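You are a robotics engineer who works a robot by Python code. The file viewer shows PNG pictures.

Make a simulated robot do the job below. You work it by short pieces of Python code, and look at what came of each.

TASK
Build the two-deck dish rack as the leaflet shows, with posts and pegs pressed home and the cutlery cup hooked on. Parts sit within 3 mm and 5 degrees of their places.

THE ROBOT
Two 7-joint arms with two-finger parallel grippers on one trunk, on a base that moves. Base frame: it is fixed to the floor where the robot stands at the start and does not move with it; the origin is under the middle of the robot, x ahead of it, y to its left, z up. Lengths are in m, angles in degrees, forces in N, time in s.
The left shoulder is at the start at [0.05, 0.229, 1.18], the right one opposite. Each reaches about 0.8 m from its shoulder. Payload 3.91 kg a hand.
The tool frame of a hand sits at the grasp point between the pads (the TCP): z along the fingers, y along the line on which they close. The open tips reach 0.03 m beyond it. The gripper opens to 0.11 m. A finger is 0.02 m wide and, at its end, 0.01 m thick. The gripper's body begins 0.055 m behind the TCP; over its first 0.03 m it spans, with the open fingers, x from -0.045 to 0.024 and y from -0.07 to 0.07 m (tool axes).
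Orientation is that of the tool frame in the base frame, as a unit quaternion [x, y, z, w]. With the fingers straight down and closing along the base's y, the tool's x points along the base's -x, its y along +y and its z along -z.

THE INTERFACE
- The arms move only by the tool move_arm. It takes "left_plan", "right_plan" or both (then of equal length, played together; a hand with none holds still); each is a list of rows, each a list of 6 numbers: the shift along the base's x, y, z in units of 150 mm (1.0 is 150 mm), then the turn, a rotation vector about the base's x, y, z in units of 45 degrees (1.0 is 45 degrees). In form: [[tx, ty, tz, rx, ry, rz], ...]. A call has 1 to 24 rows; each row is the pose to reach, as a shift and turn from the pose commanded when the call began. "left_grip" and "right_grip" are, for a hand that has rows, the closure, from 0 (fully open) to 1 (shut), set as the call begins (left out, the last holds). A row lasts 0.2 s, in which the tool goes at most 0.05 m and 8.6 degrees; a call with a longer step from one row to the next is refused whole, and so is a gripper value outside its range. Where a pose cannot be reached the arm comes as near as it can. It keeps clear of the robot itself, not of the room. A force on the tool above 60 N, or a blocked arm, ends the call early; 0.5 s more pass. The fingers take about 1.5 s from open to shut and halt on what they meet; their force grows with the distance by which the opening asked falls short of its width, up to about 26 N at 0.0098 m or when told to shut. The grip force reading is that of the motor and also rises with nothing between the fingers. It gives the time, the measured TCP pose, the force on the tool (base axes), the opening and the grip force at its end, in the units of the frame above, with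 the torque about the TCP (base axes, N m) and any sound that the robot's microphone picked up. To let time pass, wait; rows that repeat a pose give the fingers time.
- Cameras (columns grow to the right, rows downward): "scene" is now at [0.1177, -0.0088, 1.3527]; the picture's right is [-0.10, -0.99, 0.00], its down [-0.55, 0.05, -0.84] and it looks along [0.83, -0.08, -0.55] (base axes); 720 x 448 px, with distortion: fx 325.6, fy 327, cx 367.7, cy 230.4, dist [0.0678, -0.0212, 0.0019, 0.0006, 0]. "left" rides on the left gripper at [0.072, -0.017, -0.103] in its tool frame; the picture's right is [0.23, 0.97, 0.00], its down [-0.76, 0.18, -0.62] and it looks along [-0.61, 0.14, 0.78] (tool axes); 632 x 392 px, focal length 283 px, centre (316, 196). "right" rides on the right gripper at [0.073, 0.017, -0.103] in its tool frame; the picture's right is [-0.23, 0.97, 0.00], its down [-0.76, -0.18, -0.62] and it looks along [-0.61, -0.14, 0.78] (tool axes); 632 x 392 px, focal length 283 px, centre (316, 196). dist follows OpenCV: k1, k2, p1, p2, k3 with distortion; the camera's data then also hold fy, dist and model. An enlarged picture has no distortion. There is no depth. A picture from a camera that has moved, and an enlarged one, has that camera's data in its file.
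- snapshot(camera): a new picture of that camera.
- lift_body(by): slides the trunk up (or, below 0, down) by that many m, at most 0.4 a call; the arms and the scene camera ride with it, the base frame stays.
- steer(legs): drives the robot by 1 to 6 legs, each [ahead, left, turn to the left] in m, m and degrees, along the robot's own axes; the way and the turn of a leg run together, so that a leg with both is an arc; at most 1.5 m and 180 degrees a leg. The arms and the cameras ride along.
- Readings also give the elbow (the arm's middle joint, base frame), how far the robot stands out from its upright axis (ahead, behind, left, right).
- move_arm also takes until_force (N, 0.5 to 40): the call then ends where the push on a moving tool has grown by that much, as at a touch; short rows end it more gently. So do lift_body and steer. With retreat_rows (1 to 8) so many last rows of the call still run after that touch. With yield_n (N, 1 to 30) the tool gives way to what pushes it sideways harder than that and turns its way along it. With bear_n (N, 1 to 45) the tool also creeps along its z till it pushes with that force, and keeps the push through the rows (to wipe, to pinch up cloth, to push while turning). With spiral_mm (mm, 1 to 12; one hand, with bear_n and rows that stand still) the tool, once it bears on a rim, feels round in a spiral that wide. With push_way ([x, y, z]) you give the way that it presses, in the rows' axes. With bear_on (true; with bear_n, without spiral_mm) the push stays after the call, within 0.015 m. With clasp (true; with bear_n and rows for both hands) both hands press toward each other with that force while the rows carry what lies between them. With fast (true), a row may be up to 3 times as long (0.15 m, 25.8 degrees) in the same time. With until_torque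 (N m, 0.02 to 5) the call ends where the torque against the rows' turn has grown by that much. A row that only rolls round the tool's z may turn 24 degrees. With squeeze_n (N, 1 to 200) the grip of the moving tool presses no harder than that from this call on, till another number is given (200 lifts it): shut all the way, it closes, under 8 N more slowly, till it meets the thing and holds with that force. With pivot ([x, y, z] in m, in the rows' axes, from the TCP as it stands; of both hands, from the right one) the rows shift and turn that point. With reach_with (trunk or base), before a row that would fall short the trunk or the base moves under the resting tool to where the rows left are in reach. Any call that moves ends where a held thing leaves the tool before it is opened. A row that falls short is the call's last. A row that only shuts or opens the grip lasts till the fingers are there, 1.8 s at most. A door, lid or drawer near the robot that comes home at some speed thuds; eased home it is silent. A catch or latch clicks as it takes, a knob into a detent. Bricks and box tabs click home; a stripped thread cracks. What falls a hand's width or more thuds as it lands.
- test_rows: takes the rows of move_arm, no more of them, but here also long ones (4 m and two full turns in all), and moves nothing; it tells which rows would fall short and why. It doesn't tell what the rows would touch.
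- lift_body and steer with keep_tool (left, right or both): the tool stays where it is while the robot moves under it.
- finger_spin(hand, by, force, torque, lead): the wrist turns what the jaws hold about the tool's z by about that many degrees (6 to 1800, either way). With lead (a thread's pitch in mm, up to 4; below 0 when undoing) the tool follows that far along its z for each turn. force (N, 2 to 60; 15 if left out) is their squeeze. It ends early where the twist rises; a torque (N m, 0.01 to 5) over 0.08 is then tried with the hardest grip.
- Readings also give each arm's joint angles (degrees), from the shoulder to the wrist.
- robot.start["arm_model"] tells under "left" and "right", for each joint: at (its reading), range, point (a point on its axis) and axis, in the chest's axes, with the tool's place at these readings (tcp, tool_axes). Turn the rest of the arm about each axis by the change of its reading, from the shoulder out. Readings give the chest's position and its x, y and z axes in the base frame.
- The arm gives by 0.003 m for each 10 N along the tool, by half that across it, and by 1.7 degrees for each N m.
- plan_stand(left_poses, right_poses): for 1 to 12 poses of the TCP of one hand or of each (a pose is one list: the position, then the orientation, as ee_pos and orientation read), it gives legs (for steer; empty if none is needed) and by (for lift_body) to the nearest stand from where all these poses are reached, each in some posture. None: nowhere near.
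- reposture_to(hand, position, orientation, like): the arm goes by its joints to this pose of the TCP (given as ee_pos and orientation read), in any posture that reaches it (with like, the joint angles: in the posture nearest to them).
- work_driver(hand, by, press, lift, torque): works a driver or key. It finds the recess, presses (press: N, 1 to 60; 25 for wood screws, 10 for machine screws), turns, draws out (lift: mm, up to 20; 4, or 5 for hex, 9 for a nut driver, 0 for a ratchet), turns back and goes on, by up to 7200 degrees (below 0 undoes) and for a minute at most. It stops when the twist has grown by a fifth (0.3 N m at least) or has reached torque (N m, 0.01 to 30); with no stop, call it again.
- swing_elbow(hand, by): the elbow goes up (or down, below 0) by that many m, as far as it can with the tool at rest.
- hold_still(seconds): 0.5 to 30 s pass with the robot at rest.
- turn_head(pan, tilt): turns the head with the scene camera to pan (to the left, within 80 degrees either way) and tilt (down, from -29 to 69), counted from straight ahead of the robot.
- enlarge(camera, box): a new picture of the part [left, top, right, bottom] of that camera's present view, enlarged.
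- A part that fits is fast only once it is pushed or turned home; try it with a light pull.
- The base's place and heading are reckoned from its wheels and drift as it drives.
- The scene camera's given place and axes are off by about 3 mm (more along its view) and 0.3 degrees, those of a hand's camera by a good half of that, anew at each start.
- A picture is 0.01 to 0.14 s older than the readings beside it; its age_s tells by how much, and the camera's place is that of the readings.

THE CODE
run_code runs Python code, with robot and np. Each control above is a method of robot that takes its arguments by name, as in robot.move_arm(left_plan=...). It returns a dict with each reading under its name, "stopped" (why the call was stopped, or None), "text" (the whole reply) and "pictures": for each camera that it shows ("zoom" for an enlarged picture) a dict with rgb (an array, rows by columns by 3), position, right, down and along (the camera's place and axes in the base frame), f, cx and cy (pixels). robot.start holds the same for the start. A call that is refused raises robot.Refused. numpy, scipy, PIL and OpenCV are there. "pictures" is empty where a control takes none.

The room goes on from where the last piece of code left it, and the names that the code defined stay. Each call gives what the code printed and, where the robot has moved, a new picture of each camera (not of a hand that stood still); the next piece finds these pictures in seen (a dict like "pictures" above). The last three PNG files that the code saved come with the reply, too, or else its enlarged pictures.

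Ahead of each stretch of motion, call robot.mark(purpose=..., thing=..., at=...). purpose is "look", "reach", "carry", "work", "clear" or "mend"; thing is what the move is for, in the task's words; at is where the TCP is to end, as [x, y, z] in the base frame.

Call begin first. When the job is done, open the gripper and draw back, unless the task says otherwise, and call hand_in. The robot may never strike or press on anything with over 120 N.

Request:
begin()

```text
The code runs in /workdir/runs/start0.
t: 0.0
left_ee_pos: [0.4874, 0.1453, 1.0942]
left_orientation: [-0.001, 1.0, 0.0, 0.001]
left_force: [0.5, -0.1, 0.5]
left_moment: [0.01, 0.0, -0.02]
left_gripper_width: 0.1101
left_gripper_force: 0.0
left_joint angles: [102.9, 33.8, -89.2, 90.6, -79.1, 97.8, -122.4]
left_elbow: [0.314, 0.3884, 1.2414]
right_ee_pos: [0.4049, -0.2468, 1.1046]
right_orientation: [0.0, 1.0, -0.001, 0.0]
right_force: [-0.3, -0.9, 0.0]
right_moment: [0.02, -0.02, 0.02]
right_gripper_width: 0.11
right_gripper_force: 0.0
right_joint angles: [82.4, 53.7, -58.4, 112.6, -84.2, 115.2, -121.0]
right_elbow: [0.2463, -0.4685, 1.1637]
trunk travel left (down, up): [-0.4, 0.103]
robot x, y, heading: [0.0028, 0.0002, -0.0]
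stands out: [0.534, 0.295, 0.447, 0.54]
chest position: [-0.0006, -0.0003, 1.1805]
chest axes: [[1.0, 0.0, 0.0], [0.0, 1.0, 0.0], [0.0, 0.0, 1.0]]
head pan, tilt: [-5.7, 33.3]
at 0 s; pictures: scene, right, left
```

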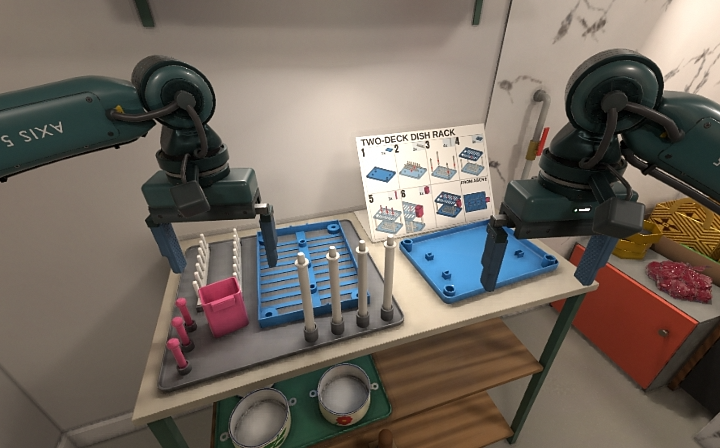

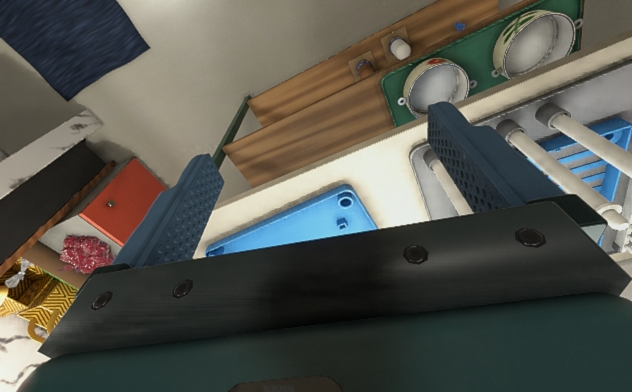

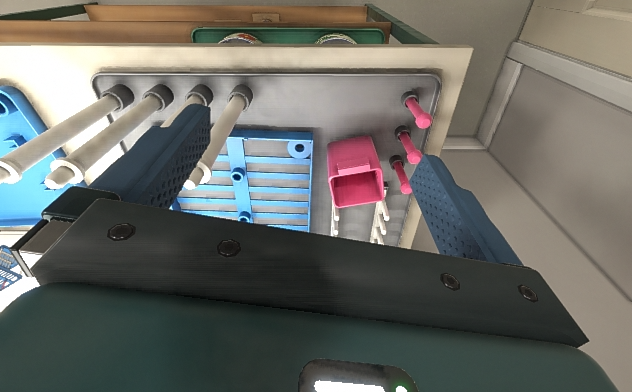

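```python
from PIL import Image
import pprint
def save(p,name):
    Image.fromarray(np.asarray(p['rgb']).astype('uint8')).save(name)
print(robot.start.keys())
pprint.pprint(robot.start['arm_model'])
for k,v in robot.start['pictures'].items():
    print(k,{a:b for a,b in v.items() if a!='rgb'})
r=robot.enlarge(camera='scene',box=[350,118,500,243])
print(r['text'])
z=r['pictures']['zoom'];print(z['rgb'].shape,{a:b for a,b in z.items() if a!='rgb'})
r=robot.enlarge(camera='scene',box=[150,210,420,400])
r=robot.enlarge(camera='scene',box=[390,210,570,320])
```

```text
dict_keys(['stopped', 'text', 't', 'left_ee_pos', 'left_orientation', 'left_force', 'left_moment', 'left_gripper_width', 'left_gripper_force', 'left_joint angles', 'left_elbow', 'right_ee_pos', 'right_orientation', 'right_force', 'right_moment', 'right_gripper_width', 'right_gripper_force', 'right_joint angles', 'right_elbow', 'trunk travel left (down, up)', 'robot x, y, heading', 'stands out', 'chest position', 'chest axes', 'head pan, tilt', 'pictures', 'arm_model'])
{'left': {'at': [102.91, 33.83, -89.16, 90.6, -79.14, 97.84, -122.38],
          'axis': [[0.0, -1.0, 0.0],
                   [-0.2234, 0.0, 0.9747],
                   [-0.8097, -0.5567, -0.1856],
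                   [0.2313, -0.0122, -0.9728],
                   [-0.5308, 0.8364, -0.1367],
                   [0.8443, 0.5358, 0.0003],
                   [-0.0004, 0.0, 1.0]],
          'point': [[0.05, 0.1646, 0.0],
                    [0.05, 0.229, 0.0],
                    [0.1253, 0.2808, 0.0173],
                    [0.3118, 0.385, 0.0603],
                    [0.3791, 0.3156, 0.0772],
                    [0.4873, 0.145, 0.105],
                    [0.4874, 0.145, 0.05]],
          'range': [[-66.0, 170.0],
                    [-23.0, 147.0],
                    [-147.0, 147.0],
                    [2.0, 144.0],
                    [-164.0, 164.0],
                    [-115.0, 115.0],
                    [-172.0, 172.0]],
          'slides': [False, False, False, False, False, False, False],
          'tcp': [0.4874, 0.145, -0.085],
          'tool_axes': [[-1.0, -0.0004, -0.0004],
                        [-0.0004, 1.0, 0.0],
                        [0.0004, 0.0, -1.0]]},
 'right': {'at': [82.38, 53.71, -58.43, 112.63, -84.16, 115.16, -121.05],
           'axis': [[0.0, -1.0, 0.0],
                    [-0.1326, 0.0, -0.9912],
                    [0.5866, -0.8061, -0.0784],
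                    [-0.3053, -0.3098, 0.9004],
                    [0.4667, 0.7756, 0.4251],
                    [-0.8568, 0.5157, -0.0001],
                    [0.0, -0.0002, -1.0]],
           'point': [[0.05, -0.1646, 0.0],
                     [0.05, -0.229, 0.0],
                     [0.1046, -0.304, -0.0073],
                     [0.2468, -0.4688, -0.0158],
                     [0.3083, -0.4053, 0.0269],
                     [0.4035, -0.2471, 0.1136],
                     [0.4035, -0.2471, 0.0586]],
           'range': [[-66.0, 170.0],
                     [-23.0, 147.0],
                     [-147.0, 147.0],
                     [2.0, 144.0],
                     [-164.0, 164.0],
                     [-115.0, 115.0],
                     [-172.0, 172.0]],
           'slides': [False, False, False, False, False, False, False],
           'tcp': [0.4035, -0.2472, -0.0764],
           'tool_axes': [[-1.0, -0.0001, 0.0],
                         [-0.0001, 1.0, -0.0002],
                         [0.0, -0.0002, -1.0]]}}
scene {'position': array([ 0.1177, -0.0088,  1.3527]), 'right': array([-0.0997, -0.995 ,  0.    ]), 'down': array([-0.547 ,  0.0548, -0.8353]), 'along': array([ 0.8312, -0.0833, -0.5497]), 'f': 325.6, 'cx': 367.7, 'cy': 230.4, 'fy': 327.0, 'dist': array([ 0.0678, -0.0212,  0.0019,  0.0006,  0.    ]), 'model': 'radial', 'age_s': 0.087}
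right {'position': array([ 0.3311, -0.2308,  1.2077]), 'right': array([0.2266, 0.974 , 0.    ]), 'down': array([ 0.762 , -0.1773,  0.6229]), 'along': array([ 0.6067, -0.141 , -0.7823]), 'f': 283.3, 'cx': 316.0, 'cy': 196.0, 'age_s': 0.085}
left {'position': array([0.4161, 0.1281, 1.1992]), 'right': array([-2.291e-01,  9.734e-01, -6.000e-04]), 'down': array([0.7606, 0.1794, 0.624 ]), 'along': array([ 0.6075,  0.1425, -0.7814]), 'f': 283.3, 'cx': 316.0, 'cy': 196.0, 'age_s': 0.084}
3.63 times; it has an f, cx and cy of its own
(450, 720, 3) {'position': array([ 0.1177, -0.0088,  1.3527]), 'right': array([-0.0997, -0.995 ,  0.    ]), 'down': array([-0.547 ,  0.0548, -0.8353]), 'along': array([ 0.8312, -0.0833, -0.5497]), 'f': 1183.2, 'cx': 154.3, 'cy': 404.3, 'age_s': 0.087}
at 0 s; pictures: 002_zoom.png, 003_zoom.png, 004_zoom.png
```

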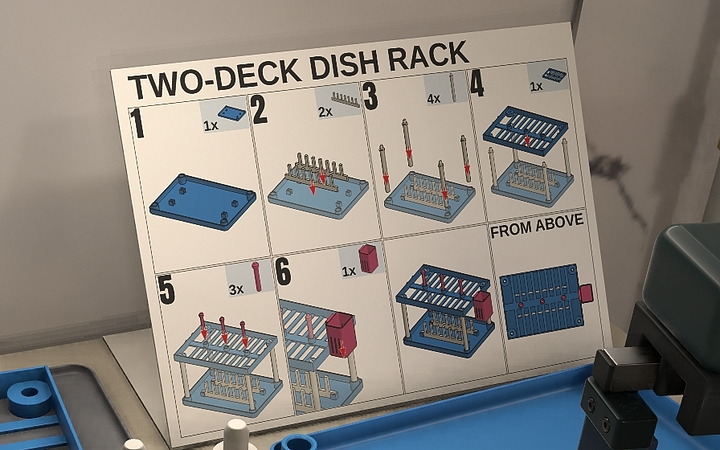

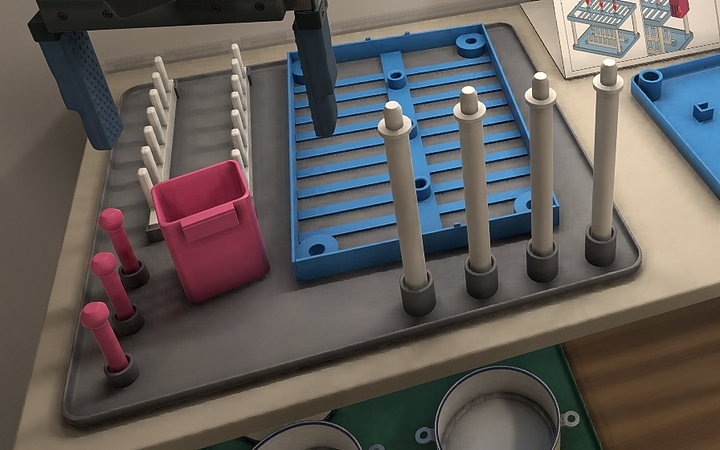

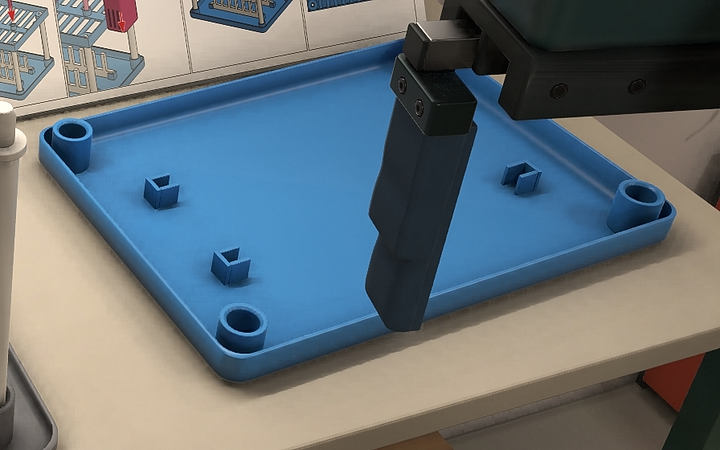

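```python
def zoom(cam,box,name=None,up=1):
    r=robot.enlarge(camera=cam,box=box)
    z=r['pictures']['zoom']
    if name:
        im=Image.fromarray(np.asarray(z['rgb']).astype('uint8'))
        if up!=1: im=im.resize((int(im.width*up),int(im.height*up)),Image.BICUBIC)
        im.save(name)
    return z
z=zoom('scene',[356,140,432,188],'a.png',1.5)
z=zoom('scene',[420,132,496,180],'b.png',1.5)
z=zoom('scene',[364,184,440,238],'c.png',1.5)
```

```text
at 0 s; pictures: a.png, b.png, c.png
```

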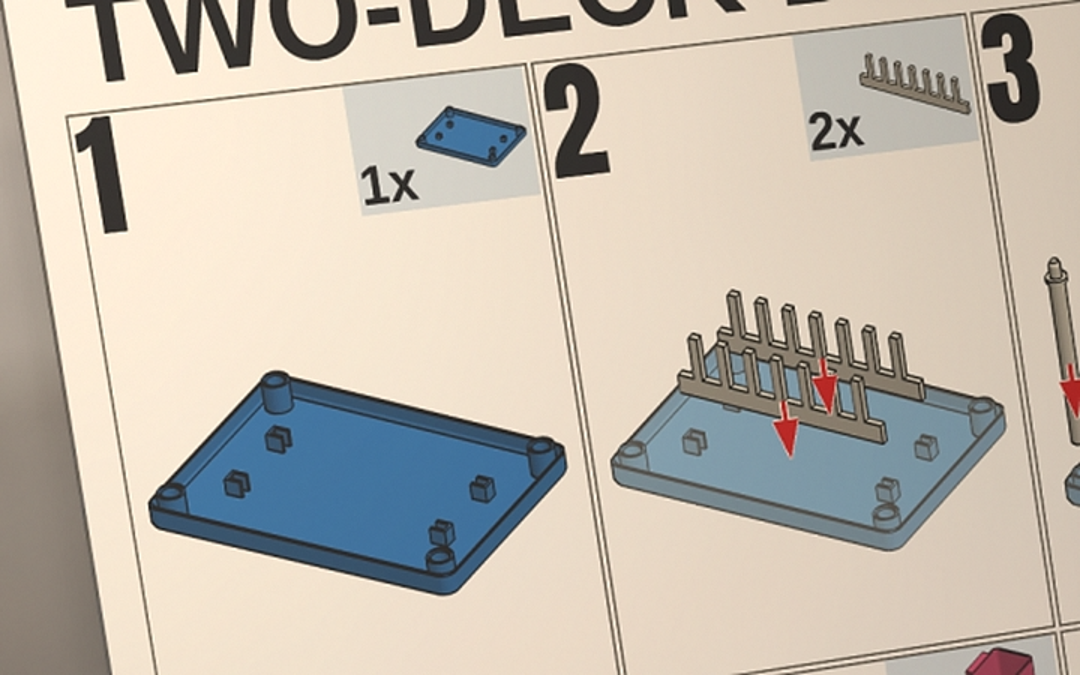

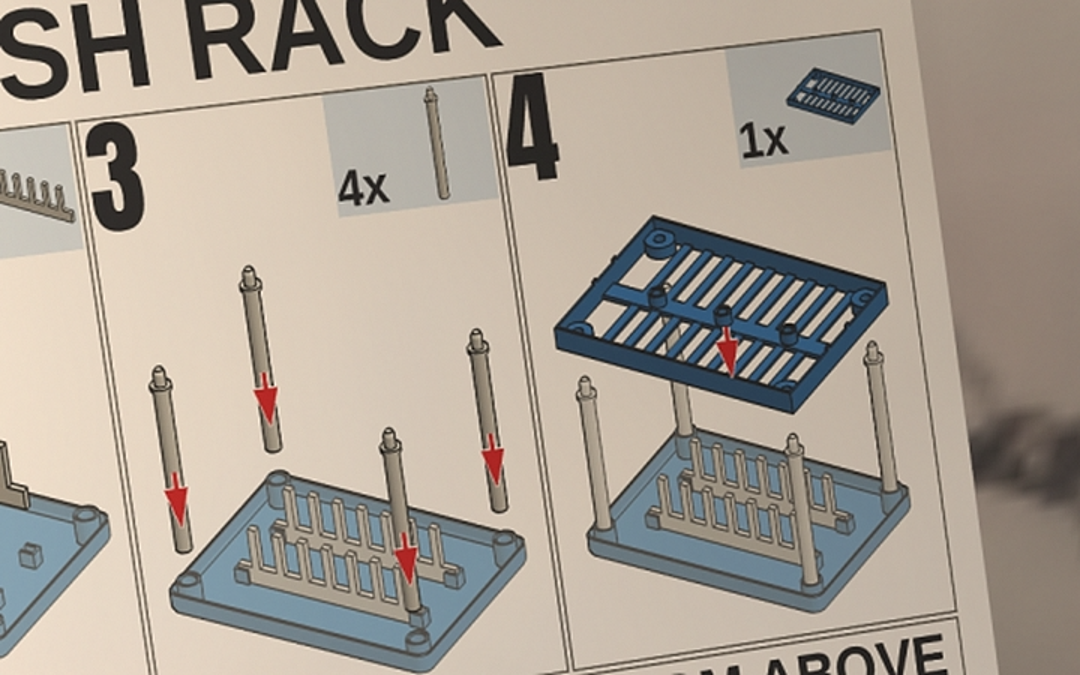

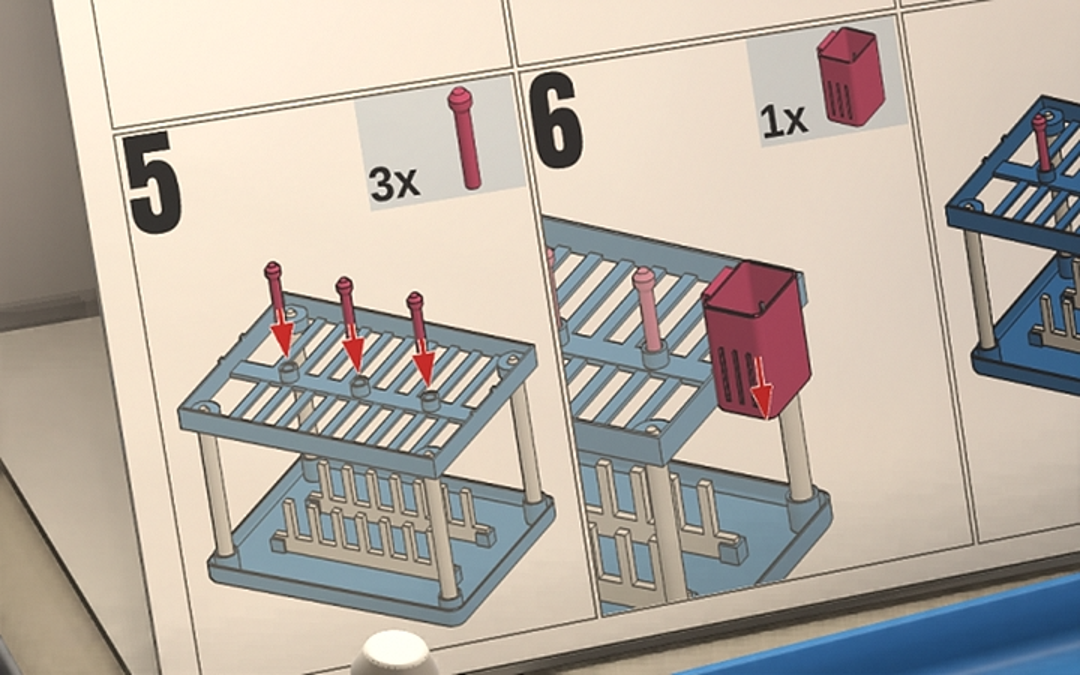

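```python
z=zoom('scene',[428,175,498,225],'a.png',1.5)
z=zoom('scene',[458,182,498,218],'b.png',1.5)
z=zoom('scene',[395,185,435,235],'c.png',1.5)
```

```text
at 0 s; pictures: a.png, b.png, c.png
```

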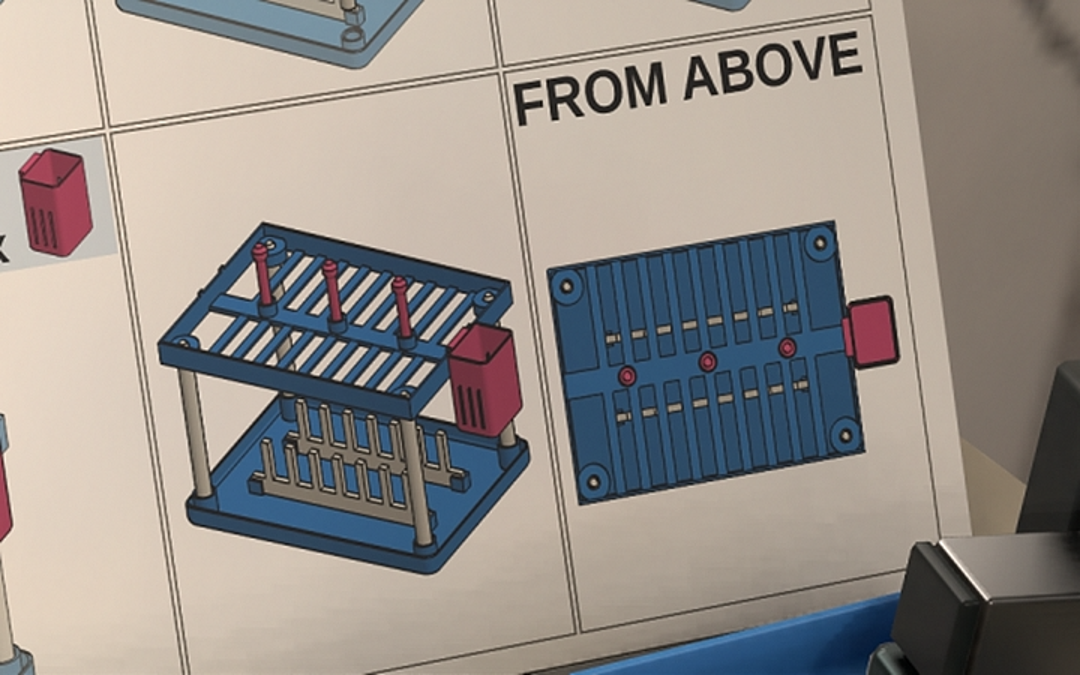

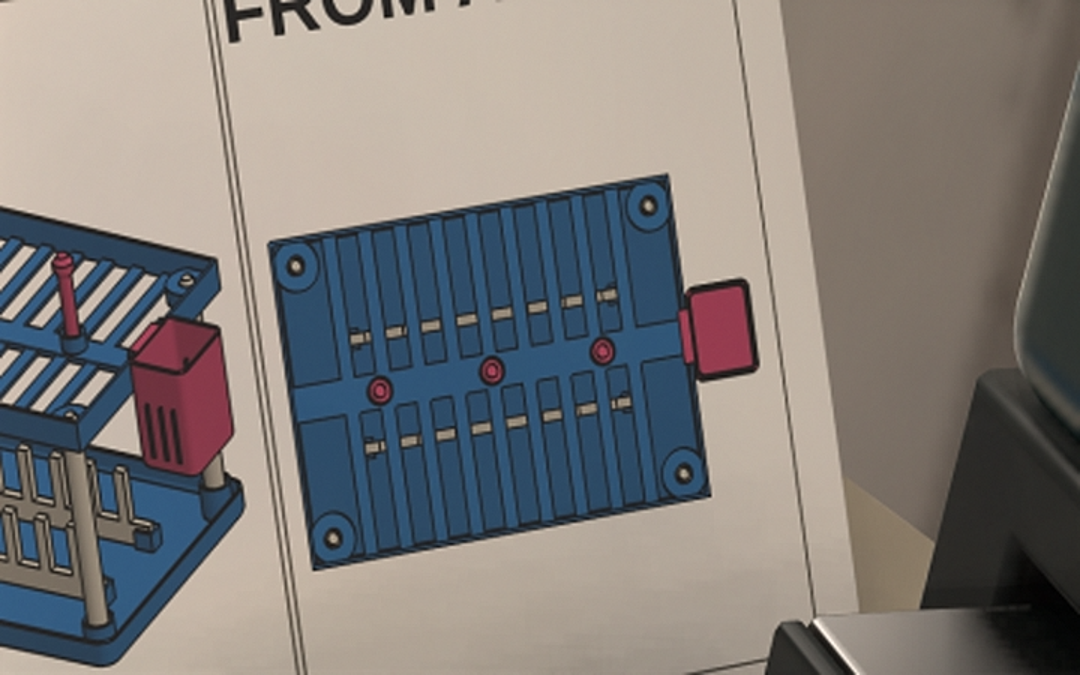

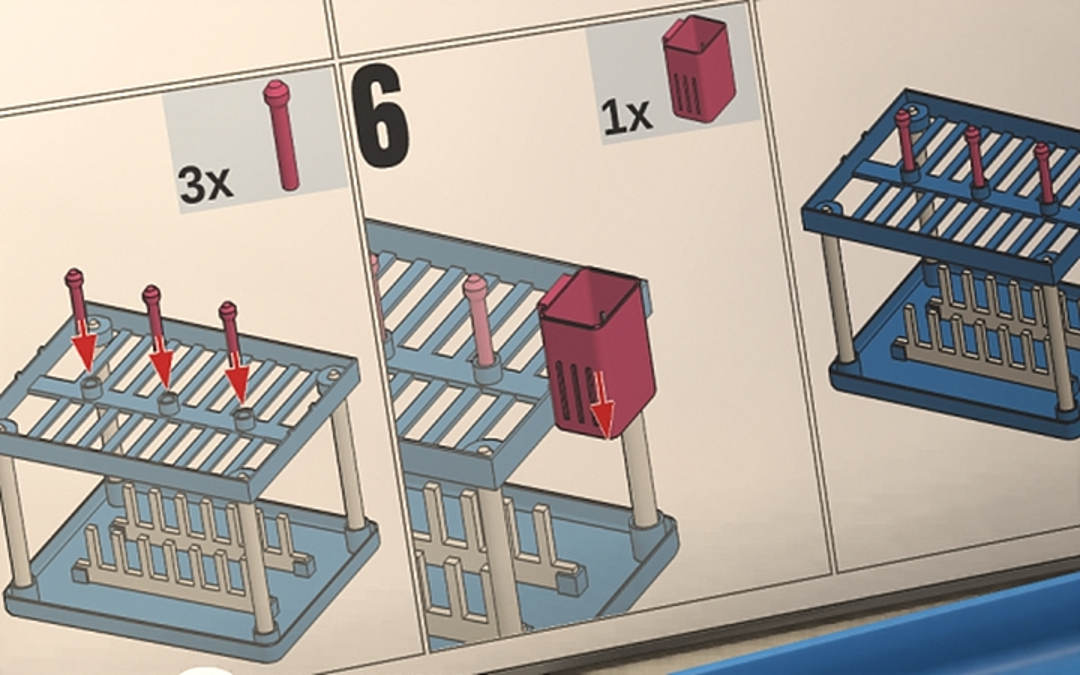

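```python
import cv2
from scipy.spatial.transform import Rotation as Rot
from scipy.optimize import least_squares
np.set_printoptions(precision=4,suppress=True,linewidth=150)
def camR(c):
    R=np.array([c['right'],c['down'],c['along']],float)
    u,s,vt=np.linalg.svd(R); return u@vt
def ray(c,uv):
    u,v=uv
    if c.get('dist') is not None:
        K=np.array([[c['f'],0,c['cx']],[0,c.get('fy',c['f']),c['cy']],[0,0,1]])
        x,y=cv2.undistortPoints(np.array([[[u,v]]],float),K,np.array(c['dist'],float))[0,0]
    else:
        x=(u-c['cx'])/c['f']; y=(v-c['cy'])/c.get('fy',c['f'])
    d=camR(c).T@np.array([x,y,1.]); return np.array(c['position'],float),d/np.linalg.norm(d)
def proj(c,P):
    P=np.asarray(P,float); one=P.ndim==1; P=np.atleast_2d(P)
    q=(P-np.array(c['position']))@camR(c).T
    x=q[:,0]/q[:,2]; y=q[:,1]/q[:,2]
    if c.get('dist') is not None:
        k1,k2,p1,p2,k3=c['dist']; r2=x*x+y*y; rad=1+k1*r2+k2*r2**2+k3*r2**3
        x,y=x*rad+2*p1*x*y+p2*(r2+2*x*x), y*rad+p1*(r2+2*y*y)+2*p2*x*y
    o=np.stack([c['f']*x+c['cx'],c.get('fy',c['f'])*y+c['cy']],1)
    return o[0] if one else o
def onz(c,uv,z):
    o,d=ray(c,uv); return o+d*(z-o[2])/d[2]
def tri(*obs):
    A=np.zeros((3,3));b=np.zeros(3);rs=[]
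    for c,uv in obs:
        o,d=ray(c,uv);M=np.eye(3)-np.outer(d,d);A+=M;b+=M@o;rs.append((o,M))
    P=np.linalg.solve(A,b)
    return P,[round(float(np.linalg.norm(M@(P-o)))*1000,2) for o,M in rs]
L1=zoom('left',[0,70,260,232],'a.png',1.5)
L2=zoom('left',[220,80,460,250],'b.png',1.5)
R1=zoom('right',[190,150,400,280],'c.png',1.5)
for z in (L1,L2,R1): print(z['rgb'].shape,z['f'],z['cx'],z['cy'])
```

```text
(392, 632, 3) 685.6 764.6 304.9
(392, 632, 3) 653.3 260.7 267.5
(392, 632, 3) 852.7 379.2 138.8
at 0 s; pictures: a.png, b.png, c.png
```

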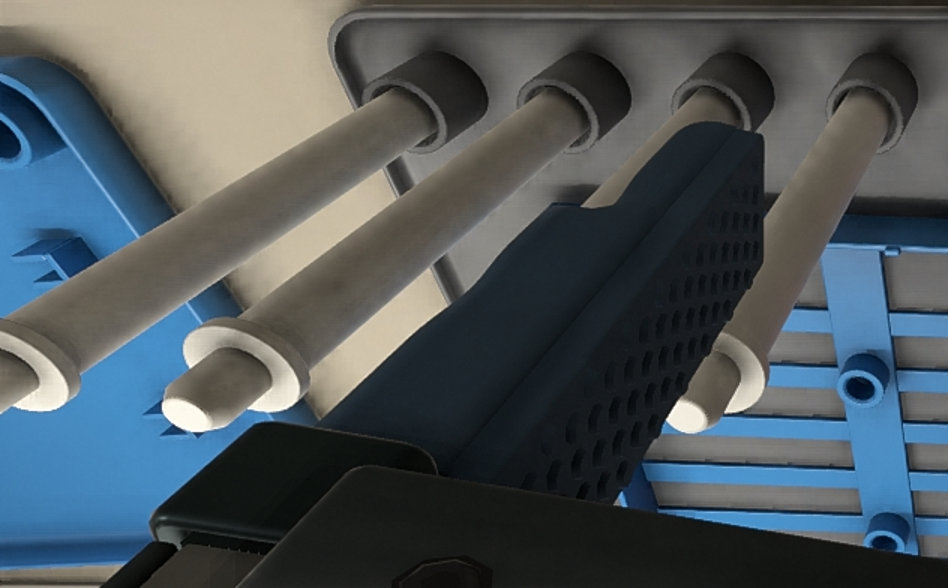

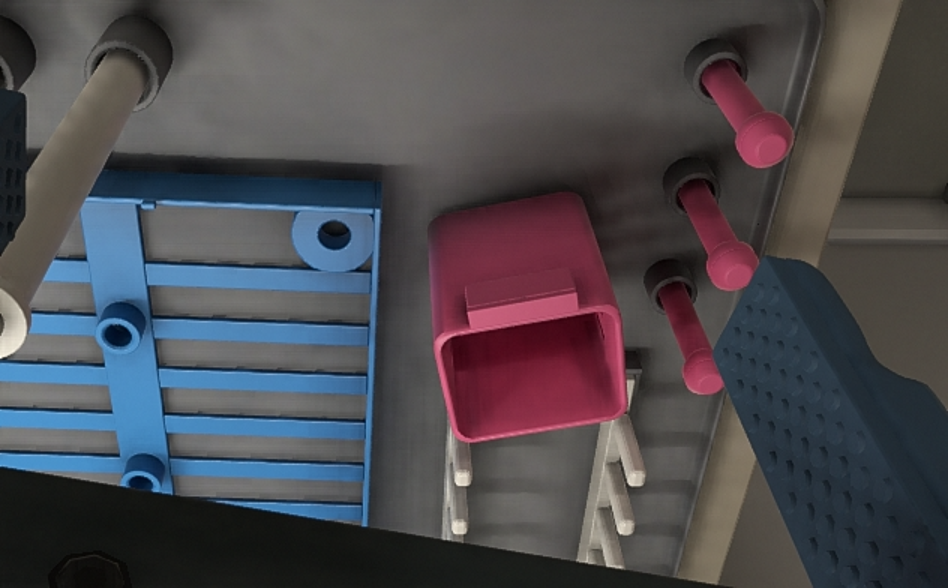

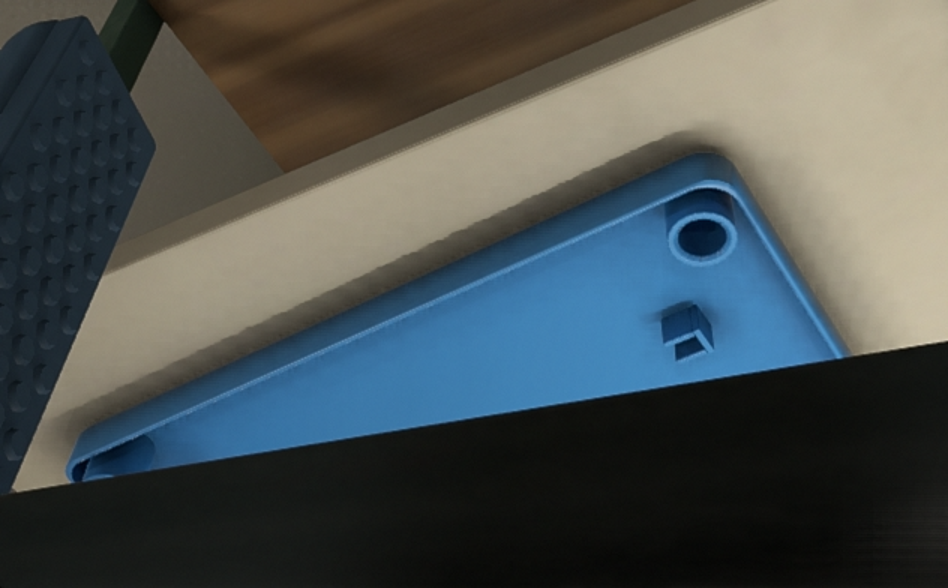

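```python
S1=zoom('scene',[285,230,405,305],'a.png',1.5)
S2=zoom('scene',[155,280,305,385],'b.png',1.5)
S3=zoom('scene',[170,215,290,315],'c.png',1.5)
for z in (S1,S2,S3): print(z['rgb'].shape,z['f'],z['cx'],z['cy'])
```

```text
(450, 720, 3) 1959.3 495.7 3.8
(450, 720, 3) 1419.3 946.8 -209.1
(450, 720, 3) 1484.0 977.1 69.6
at 0 s; pictures: a.png, b.png, c.png
```

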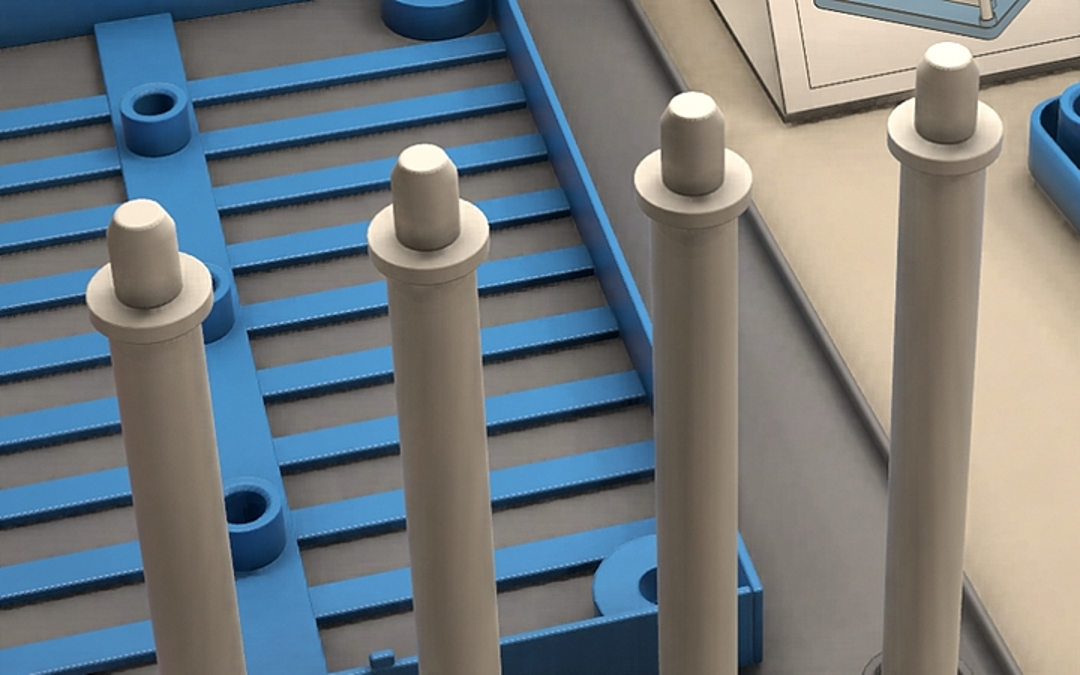

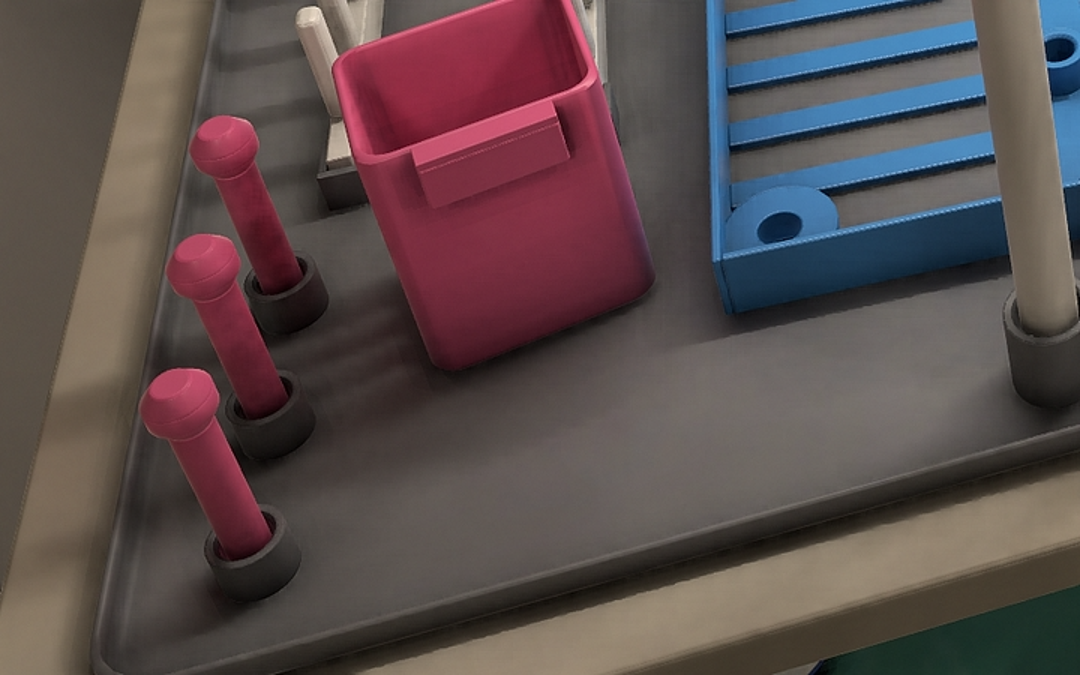

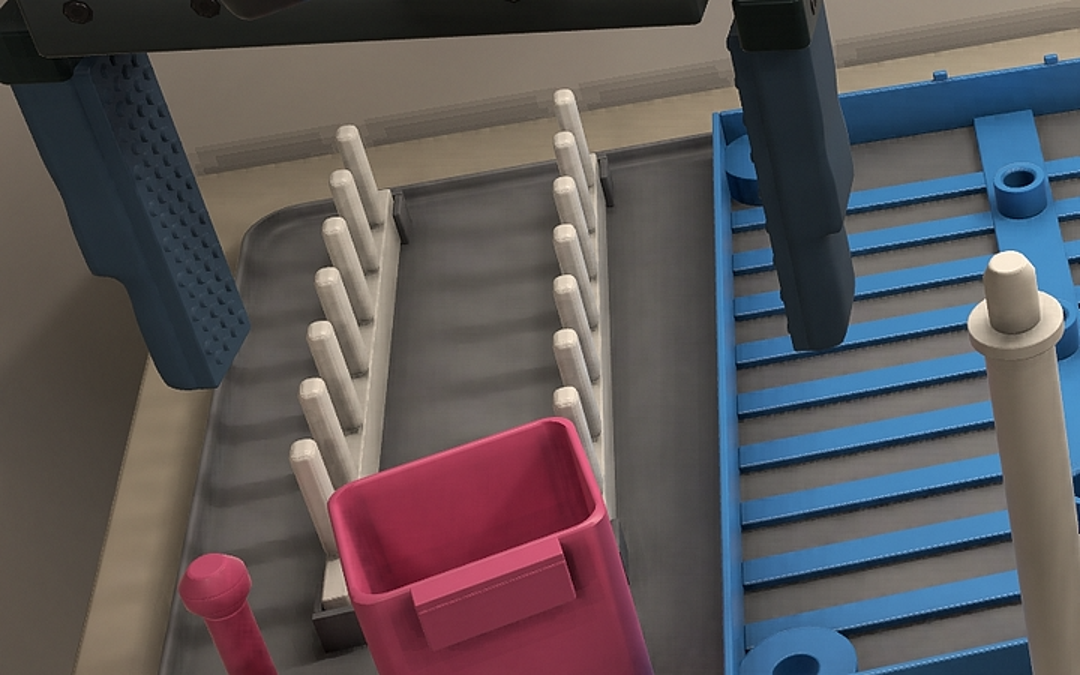

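```python
def U(u,v,s=1.5): return (u/s,v/s)
def T(name,*obs):
    P,e=tri(*obs); print(name,P,e); return P
post1=T('post1 top',(S1,U(141,212)),(L1,U(688,416)))
post3=T('post3 top',(S1,U(692,104)),(L1,U(186,414)))
peg1=T('peg near',(S2,U(181,381)),(L2,U(768,148)))
peg2=T('peg mid',(S2,U(204,246)),(L2,U(735,274)))
peg3=T('peg far',(S2,U(224,127)),(L2,U(706,382)))
dh=T('deck hole near-left',(S2,U(780,227)),(L2,U(334,235)))
ds=T('deck sock near',(S1,U(249,506)),(L2,U(118,335)),(L1,U(860,387)))
dc=T('deck corner top',(S2,U(717,260)),(L2,U(380,209)))
T('deck corner bot',(S2,U(730,314)),(L2,U(381,183)))
T('hook L top',(S2,U(413,147)),(L2,U(579,307)))
T('hook R top',(S2,U(551,100)),(L2,U(470,329)))
T('hook L bot',(S2,U(434,208)),(L2,U(571,268)))
T('hook R bot',(S2,U(570,158)),(L2,U(466,286)))
T('comb1 tine1',(S3,U(303,447)),(L2,U(636,478)))
T('comb1 tine2',(S3,U(312,385)),(L2,U(626,526)))
T('comb2 tine1',(S3,U(566,394)),(L2,U(463,478)))
T('comb2 tine2',(S3,U(566,336)),(L2,U(460,526)))
S4=zoom('scene',[390,225,490,310],'a.png',1.5)
S5=zoom('scene',[470,210,570,290],'b.png',1.5)
S6=zoom('scene',[250,210,380,300],'c.png',1.5)
```

```text
post1 top [0.5708 0.0602 1.0146] [0.75, 0.75]
post3 top [ 0.5937 -0.0464  1.0163] [0.97, 0.97]
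peg near [0.5248 0.286  0.8817] [0.48, 0.48]
peg mid [0.5741 0.2978 0.8811] [0.27, 0.27]
peg far [0.626  0.311  0.8781] [0.12, 0.12]
deck hole near-left [0.6289 0.1529 0.8142] [0.96, 0.96]
deck sock near [0.703  0.063  0.8172] [0.96, 0.58, 0.46]
deck corner top [0.6074 0.1685 0.8236] [0.42, 0.42]
deck corner bot [0.6082 0.169  0.7971] [0.58, 0.58]
hook L top [0.5926 0.2405 0.8963] [0.16, 0.16]
hook R top [0.6133 0.206  0.8923] [1.02, 1.02]
hook L bot [0.5897 0.2396 0.8736] [0.06, 0.06]
hook R bot [0.6059 0.203  0.8745] [0.57, 0.57]
comb1 tine1 [0.6989 0.3142 0.8593] [0.55, 0.55]
comb1 tine2 [0.7295 0.321  0.8603] [0.41, 0.41]
comb2 tine1 [0.7155 0.2339 0.8613] [0.77, 0.77]
comb2 tine2 [0.7466 0.2411 0.8616] [0.67, 0.67]
at 0 s; pictures: a.png, b.png, c.png
```

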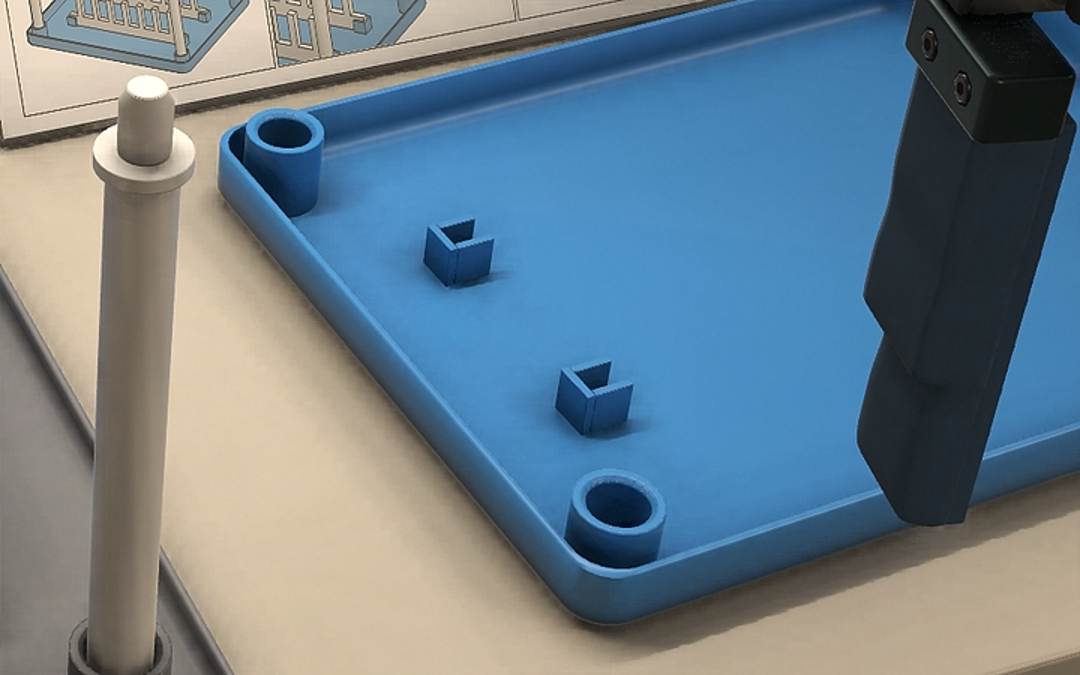

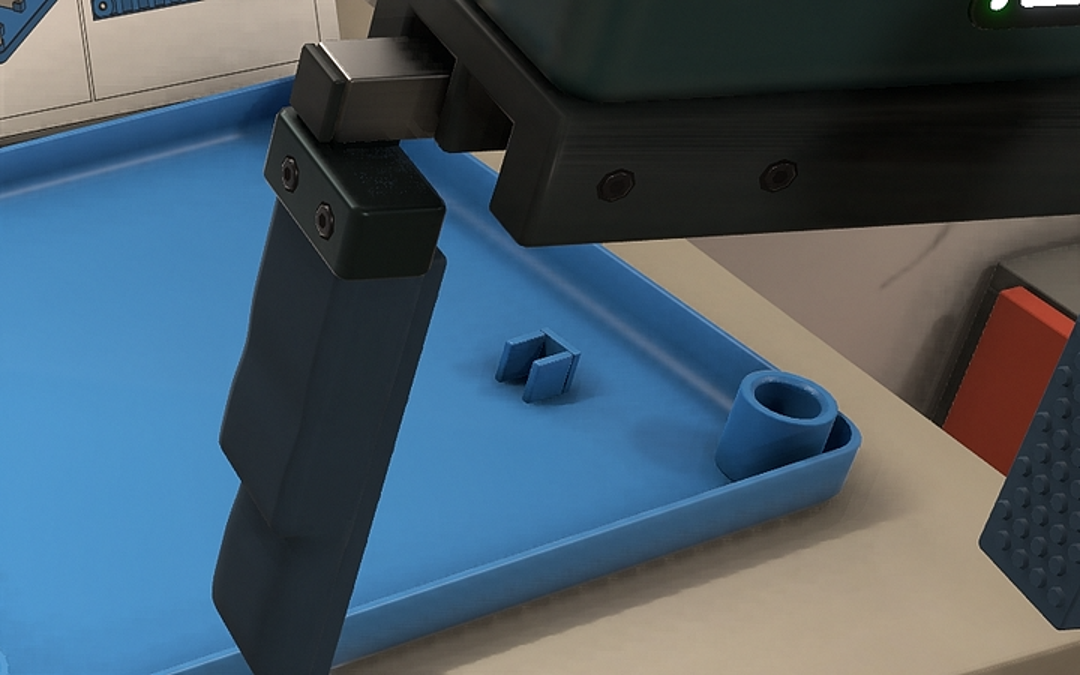

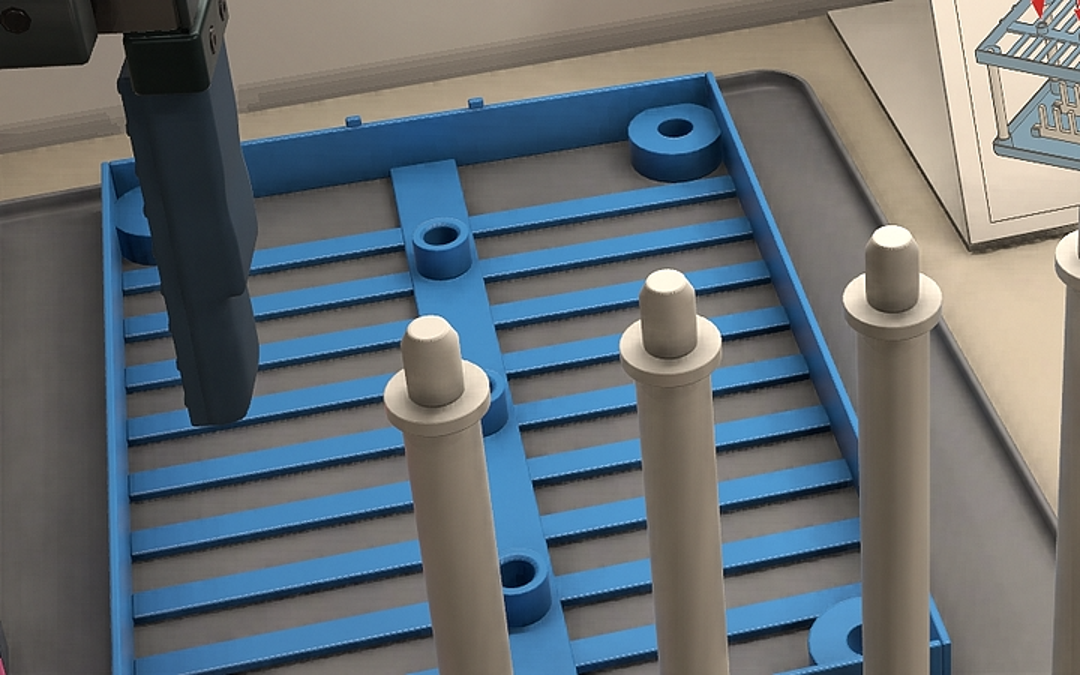

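```python
sNL=T('sock near-left',(S4,U(618,501)),(R1,U(703,238)))
cNL=T('clip near-left',(S4,U(595,380)),(R1,U(688,347)))
for zz in (sNL[2],):
    for n,c,uv in [('NL',S4,U(618,501)),('FL',S4,U(285,131)),('NR',S5,U(789,397))]:
        print(n,onz(c,uv,zz))
zz=cNL[2]
for n,c,uv in [('cNL',S4,U(595,380)),('cFL',S4,U(460,237)),('cNR',S5,U(542,352))]:
    print(n,onz(c,uv,zz))
for n,uv in [('FLc',U(104,163)),('FRc',U(712,73)),('NRc',U(949,642))]:
    print(n,onz(S6,uv,0.8236))
print('hole FR',onz(S6,U(674,127),0.8142))
print('socks',onz(S6,U(441,235),0.8172),onz(S6,U(518,574),0.8172))
print('nubs',onz(S6,U(353,120),0.826),onz(S6,U(476,102),0.826))
for uv in [(141,212),(425,156),(692,104),(948,55)]: print('post',onz(S1,U(*uv),1.0155))
for uv in [(303,447),(312,385),(319,327),(327,272),(334,222),(341,174),(347,130)]: print('c1',onz(S3,U(*uv),0.860))
for uv in [(566,394),(566,336),(565,281),(565,229),(565,181),(564,136),(564,93)]: print('c2',onz(S3,U(*uv),0.860))
sc=robot.start['pictures']['scene']
for uv in [(133,422),(597,286),(163,238),(550,222)]: print('table',onz(sc,uv,0.795))
for uv in [(355,136),(484,124),(371,242),(497,222)]: print('leaflet',onz(sc,uv,0.795))
```

```text
sock near-left [ 0.6525 -0.2519  0.8278] [0.57, 0.57]
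clip near-left [ 0.7253 -0.2695  0.8108] [0.29, 0.29]
NL [ 0.6533 -0.2519  0.8278]
FL [ 0.845  -0.1935  0.8278]
NR [ 0.7407 -0.5403  0.8278]
cNL [ 0.7249 -0.2694  0.8108]
cFL [ 0.8014 -0.246   0.8108]
cNR [ 0.7912 -0.4914  0.8108]
FLc [0.9429 0.2328 0.8236]
FRc [ 0.9865 -0.0038  0.8236]
NRc [ 0.6516 -0.0666  0.8236]
hole FR [0.9616 0.0126 0.8142]
socks [0.8901 0.1006 0.8172] [0.7012 0.0643 0.8172]
nubs [0.9609 0.1389 0.826 ] [0.9696 0.0911 0.826 ]
post [0.5684 0.0602 1.0155]
post [0.581  0.0068 1.0155]
post [ 0.5932 -0.0462  1.0155]
post [ 0.6052 -0.0995  1.0155]
c1 [0.6981 0.3143 0.86  ]
c1 [0.7299 0.3216 0.86  ]
c1 [0.7618 0.3294 0.86  ]
c1 [0.7941 0.3369 0.86  ]
c1 [0.8254 0.3442 0.86  ]
c1 [0.8573 0.3515 0.86  ]
c1 [0.8885 0.3588 0.86  ]
c2 [0.7166 0.2351 0.86  ]
c2 [0.7481 0.2424 0.86  ]
c2 [0.7801 0.2501 0.86  ]
c2 [0.8123 0.2575 0.86  ]
c2 [0.844  0.2648 0.86  ]
c2 [0.8755 0.2724 0.86  ]
c2 [0.9075 0.2798 0.86  ]
table [0.4427 0.3397 0.795 ]
table [ 0.6643 -0.6214  0.795 ]
table [0.982  0.5117 0.795 ]
table [ 0.9524 -0.6752  0.795 ]
leaflet [ 1.9058 -0.1176  0.795 ]
leaflet [ 2.0453 -0.9042  0.795 ]
leaflet [ 0.8982 -0.0968  0.795 ]
leaflet [ 0.9687 -0.511   0.795 ]
at 0 s; pictures: none, as the robot has not moved
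```

```python
robot.mark(purpose='look',thing='floor between the base and the table',at=[0.4874,0.1453,1.0942])
r=robot.turn_head(pan=0,tilt=66)
print(r['text'])
```

```text
t: 1.4
left_ee_pos: [0.4874, 0.1453, 1.0942]
left_orientation: [-0.001, 1.0, 0.0, 0.001]
left_force: [-0.1, -0.5, -0.5]
left_moment: [0.01, 0.03, -0.01]
left_gripper_width: 0.1101
left_gripper_force: 0.0
left_joint angles: [102.9, 33.8, -89.2, 90.6, -79.1, 97.8, -122.4]
left_elbow: [0.314, 0.3884, 1.2414]
right_ee_pos: [0.4049, -0.2468, 1.1046]
right_orientation: [0.0, 1.0, -0.001, 0.0]
right_force: [0.2, -0.7, -0.2]
right_moment: [-0.01, -0.03, 0.0]
right_gripper_width: 0.11
right_gripper_force: 0.1
right_joint angles: [82.4, 53.7, -58.4, 112.6, -84.2, 115.2, -121.1]
right_elbow: [0.2463, -0.4685, 1.1637]
trunk travel left (down, up): [-0.4, 0.103]
robot x, y, heading: [0.0028, 0.0002, -0.0]
stands out: [0.534, 0.295, 0.447, 0.54]
chest position: [-0.0006, -0.0003, 1.1805]
chest axes: [[1.0, 0.0, 0.0], [0.0, 1.0, 0.0], [0.0, 0.0, 1.0]]
head pan, tilt: [0.0, 66.1]
at 1 s; pictures: scene
```

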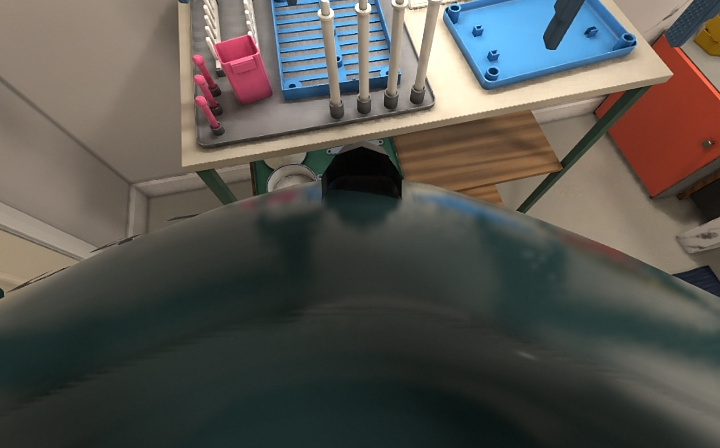

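```python
sc2=seen['scene']; print({a:b for a,b in sc2.items() if a!='rgb'})
for n,uv in [('room corner floor',(146,197)),('left wall floor',(143,235)),('cabinet',(655,196)),('cabinet2',(598,115)),('mat',(675,275))]: print(n,onz(sc2,uv,0.0))
for n,uv in [('tabL',(183,166)),('tabR',(672,73))]: print(n,onz(sc2,uv,0.795))
lc=robot.start['pictures']['left'];rc=robot.start['pictures']['right']
print('left cam: corner',onz(lc,(480,137),0),onz(lc,(505,60),0),onz(lc,(533,5),0))
print('table corner tri',tri((sc2,(183,166)),(lc,(473,47)),(sc,(133,422))))
print('shelf corner',tri((sc2,(563,169)),(sc,(543,367)),(rc,(224,148))))
print('low shelf corner',tri((sc,(514,433)),(rc,(250,96))))
print('mat',onz(rc,(150,48),0),onz(rc,(68,101),0),onz(rc,(112,0),0))
AM=robot.start['arm_model']
def fk(hand,q,chest=np.zeros(3),Rc=np.eye(3),full=False):
    m=AM[hand];R=np.eye(3);t=np.zeros(3);pts=[];axs=[]
    for i in range(7):
        a=np.array(m['axis'][i]);a=a/np.linalg.norm(a);p=np.array(m['point'][i])
        pts.append(Rc@(R@p+t)+chest);axs.append(Rc@R@a)
        Ri=Rot.from_rotvec(a*np.radians(q[i]-m['at'][i])).as_matrix()
        t=R@(p-Ri@p)+t;R=R@Ri
    P=Rc@(R@np.array(m['tcp'])+t)+chest; Rt=Rc@R@np.array(m['tool_axes']).T
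    return (P,Rt,np.array(pts),np.array(axs)) if full else (P,Rt)
print(fk('left',robot.start['left_joint angles'],np.array(robot.start['chest position'])))
print(fk('left',[0,0,0,2,0,0,0],full=True))
print(fk('right',[0,0,0,2,0,0,0],full=True))
def Rdown(yaw,tilt=0):
    # yaw: heading of tool -x; tilt>0: fingers lean toward tool -x (camera goes under), tilt<0: camera goes over
    R0=np.array([[-1,0,0],[0,1,0],[0,0,-1.]])
    return Rot.from_euler('z',yaw,degrees=True).as_matrix()@Rot.from_euler('y',-tilt,degrees=True).as_matrix()@R0
def pose(p,R): return list(map(float,p))+list(map(float,Rot.from_matrix(R).as_quat()))
P=[pose([0.794,0.337,0.84],Rdown(13)),pose([0.812,0.2575,0.84],Rdown(13))]
print(robot.plan_stand(left_poses=P)['text'])
P+=[pose([0.83,-0.355,0.84],Rdown(-73)),pose([0.755,-0.378,0.84],Rdown(-73))]
print(robot.plan_stand(left_poses=P)['text'])
```

```text
{'position': array([ 0.0886, -0.    ,  1.3092]), 'right': array([ 0.0001, -1.    ,  0.    ]), 'down': array([-0.914 , -0.0001, -0.4057]), 'along': array([ 0.4057,  0.    , -0.914 ]), 'f': 325.6, 'cx': 367.7, 'cy': 230.4, 'fy': 327.0, 'dist': array([ 0.0678, -0.0212,  0.0019,  0.0006,  0.    ]), 'model': 'radial', 'age_s': 0.097}
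room corner floor [0.8344 0.9962 0.    ]
left wall floor [0.6496 0.9587 0.    ]
cabinet [ 0.8383 -1.274   0.    ]
cabinet2 [ 1.304  -1.1574  0.    ]
mat [ 0.4783 -1.2248  0.    ]
tabL [0.4473 0.3426 0.795 ]
tabR [ 0.6746 -0.6318  0.795 ]
left cam: corner [0.8324 1.0076 0.    ] [0.5154 0.9108 0.    ] [0.3356 0.8931 0.    ]
table corner tri (array([0.4452, 0.3415, 0.7949]), [1.85, 0.6, 2.33])
shelf corner (array([ 0.6678, -0.5873,  0.4684]), [3.46, 3.67, 0.68])
low shelf corner (array([ 0.6125, -0.5299,  0.2223]), [1.68, 1.68])
mat [ 0.4138 -0.9058  0.    ] [ 0.5173 -1.3691  0.    ] [ 0.2479 -0.9473  0.    ]
(array([0.4867, 0.1444, 1.0952]), array([[-1.    ,  0.0004, -0.0004],
       [ 0.0004,  1.    , -0.0003],
       [ 0.0004, -0.0003, -1.    ]]))
(array([ 0.0671,  0.2289, -0.8004]), array([[-0.9994, -0.0001,  0.035 ],
       [-0.0001,  1.    , -0.0001],
       [-0.035 , -0.0001, -0.9994]]), array([[ 0.05  ,  0.1646,  0.    ],
       [ 0.05  ,  0.229 ,  0.    ],
       [ 0.05  ,  0.229 , -0.093 ],
       [ 0.07  ,  0.229 , -0.31  ],
       [ 0.0534,  0.229 , -0.4067],
       [ 0.0606,  0.229 , -0.6105],
       [ 0.0625,  0.2289, -0.6655]]), array([[ 0.    , -1.    ,  0.    ],
       [ 1.    ,  0.    , -0.    ],
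       [-0.    ,  0.    ,  1.    ],
       [-0.    , -1.    ,  0.0001],
       [-0.0349,  0.0001,  0.9994],
       [ 0.0001, -1.    ,  0.    ],
       [-0.035 ,  0.0001,  0.9994]]))
(array([ 0.067 , -0.2291, -0.8005]), array([[-0.9994, -0.    ,  0.035 ],
       [-0.    ,  1.    ,  0.    ],
       [-0.035 ,  0.    , -0.9994]]), array([[ 0.05  , -0.1646,  0.    ],
       [ 0.05  , -0.229 ,  0.    ],
       [ 0.05  , -0.229 , -0.0931],
       [ 0.07  , -0.229 , -0.31  ],
       [ 0.0533, -0.229 , -0.4067],
       [ 0.0604, -0.229 , -0.6106],
       [ 0.0623, -0.229 , -0.6655]]), array([[ 0.    , -1.    ,  0.    ],
       [-1.    ,  0.    , -0.    ],
       [ 0.0001, -0.0001, -1.    ],
       [ 0.    , -1.    ,  0.    ],
       [ 0.0349, -0.    , -0.9994],
       [ 0.    , -1.    , -0.    ],
       [ 0.035 ,  0.    , -0.9994]]))
legs: [[0.225, -0.075, 0.0], [0.0, 0.0, -30.0]]
by: -0.1
legs: [[0.225, -0.075, 0.0], [0.0, 0.0, -60.0]]
by: -0.1
at 1 s; pictures: scene
```

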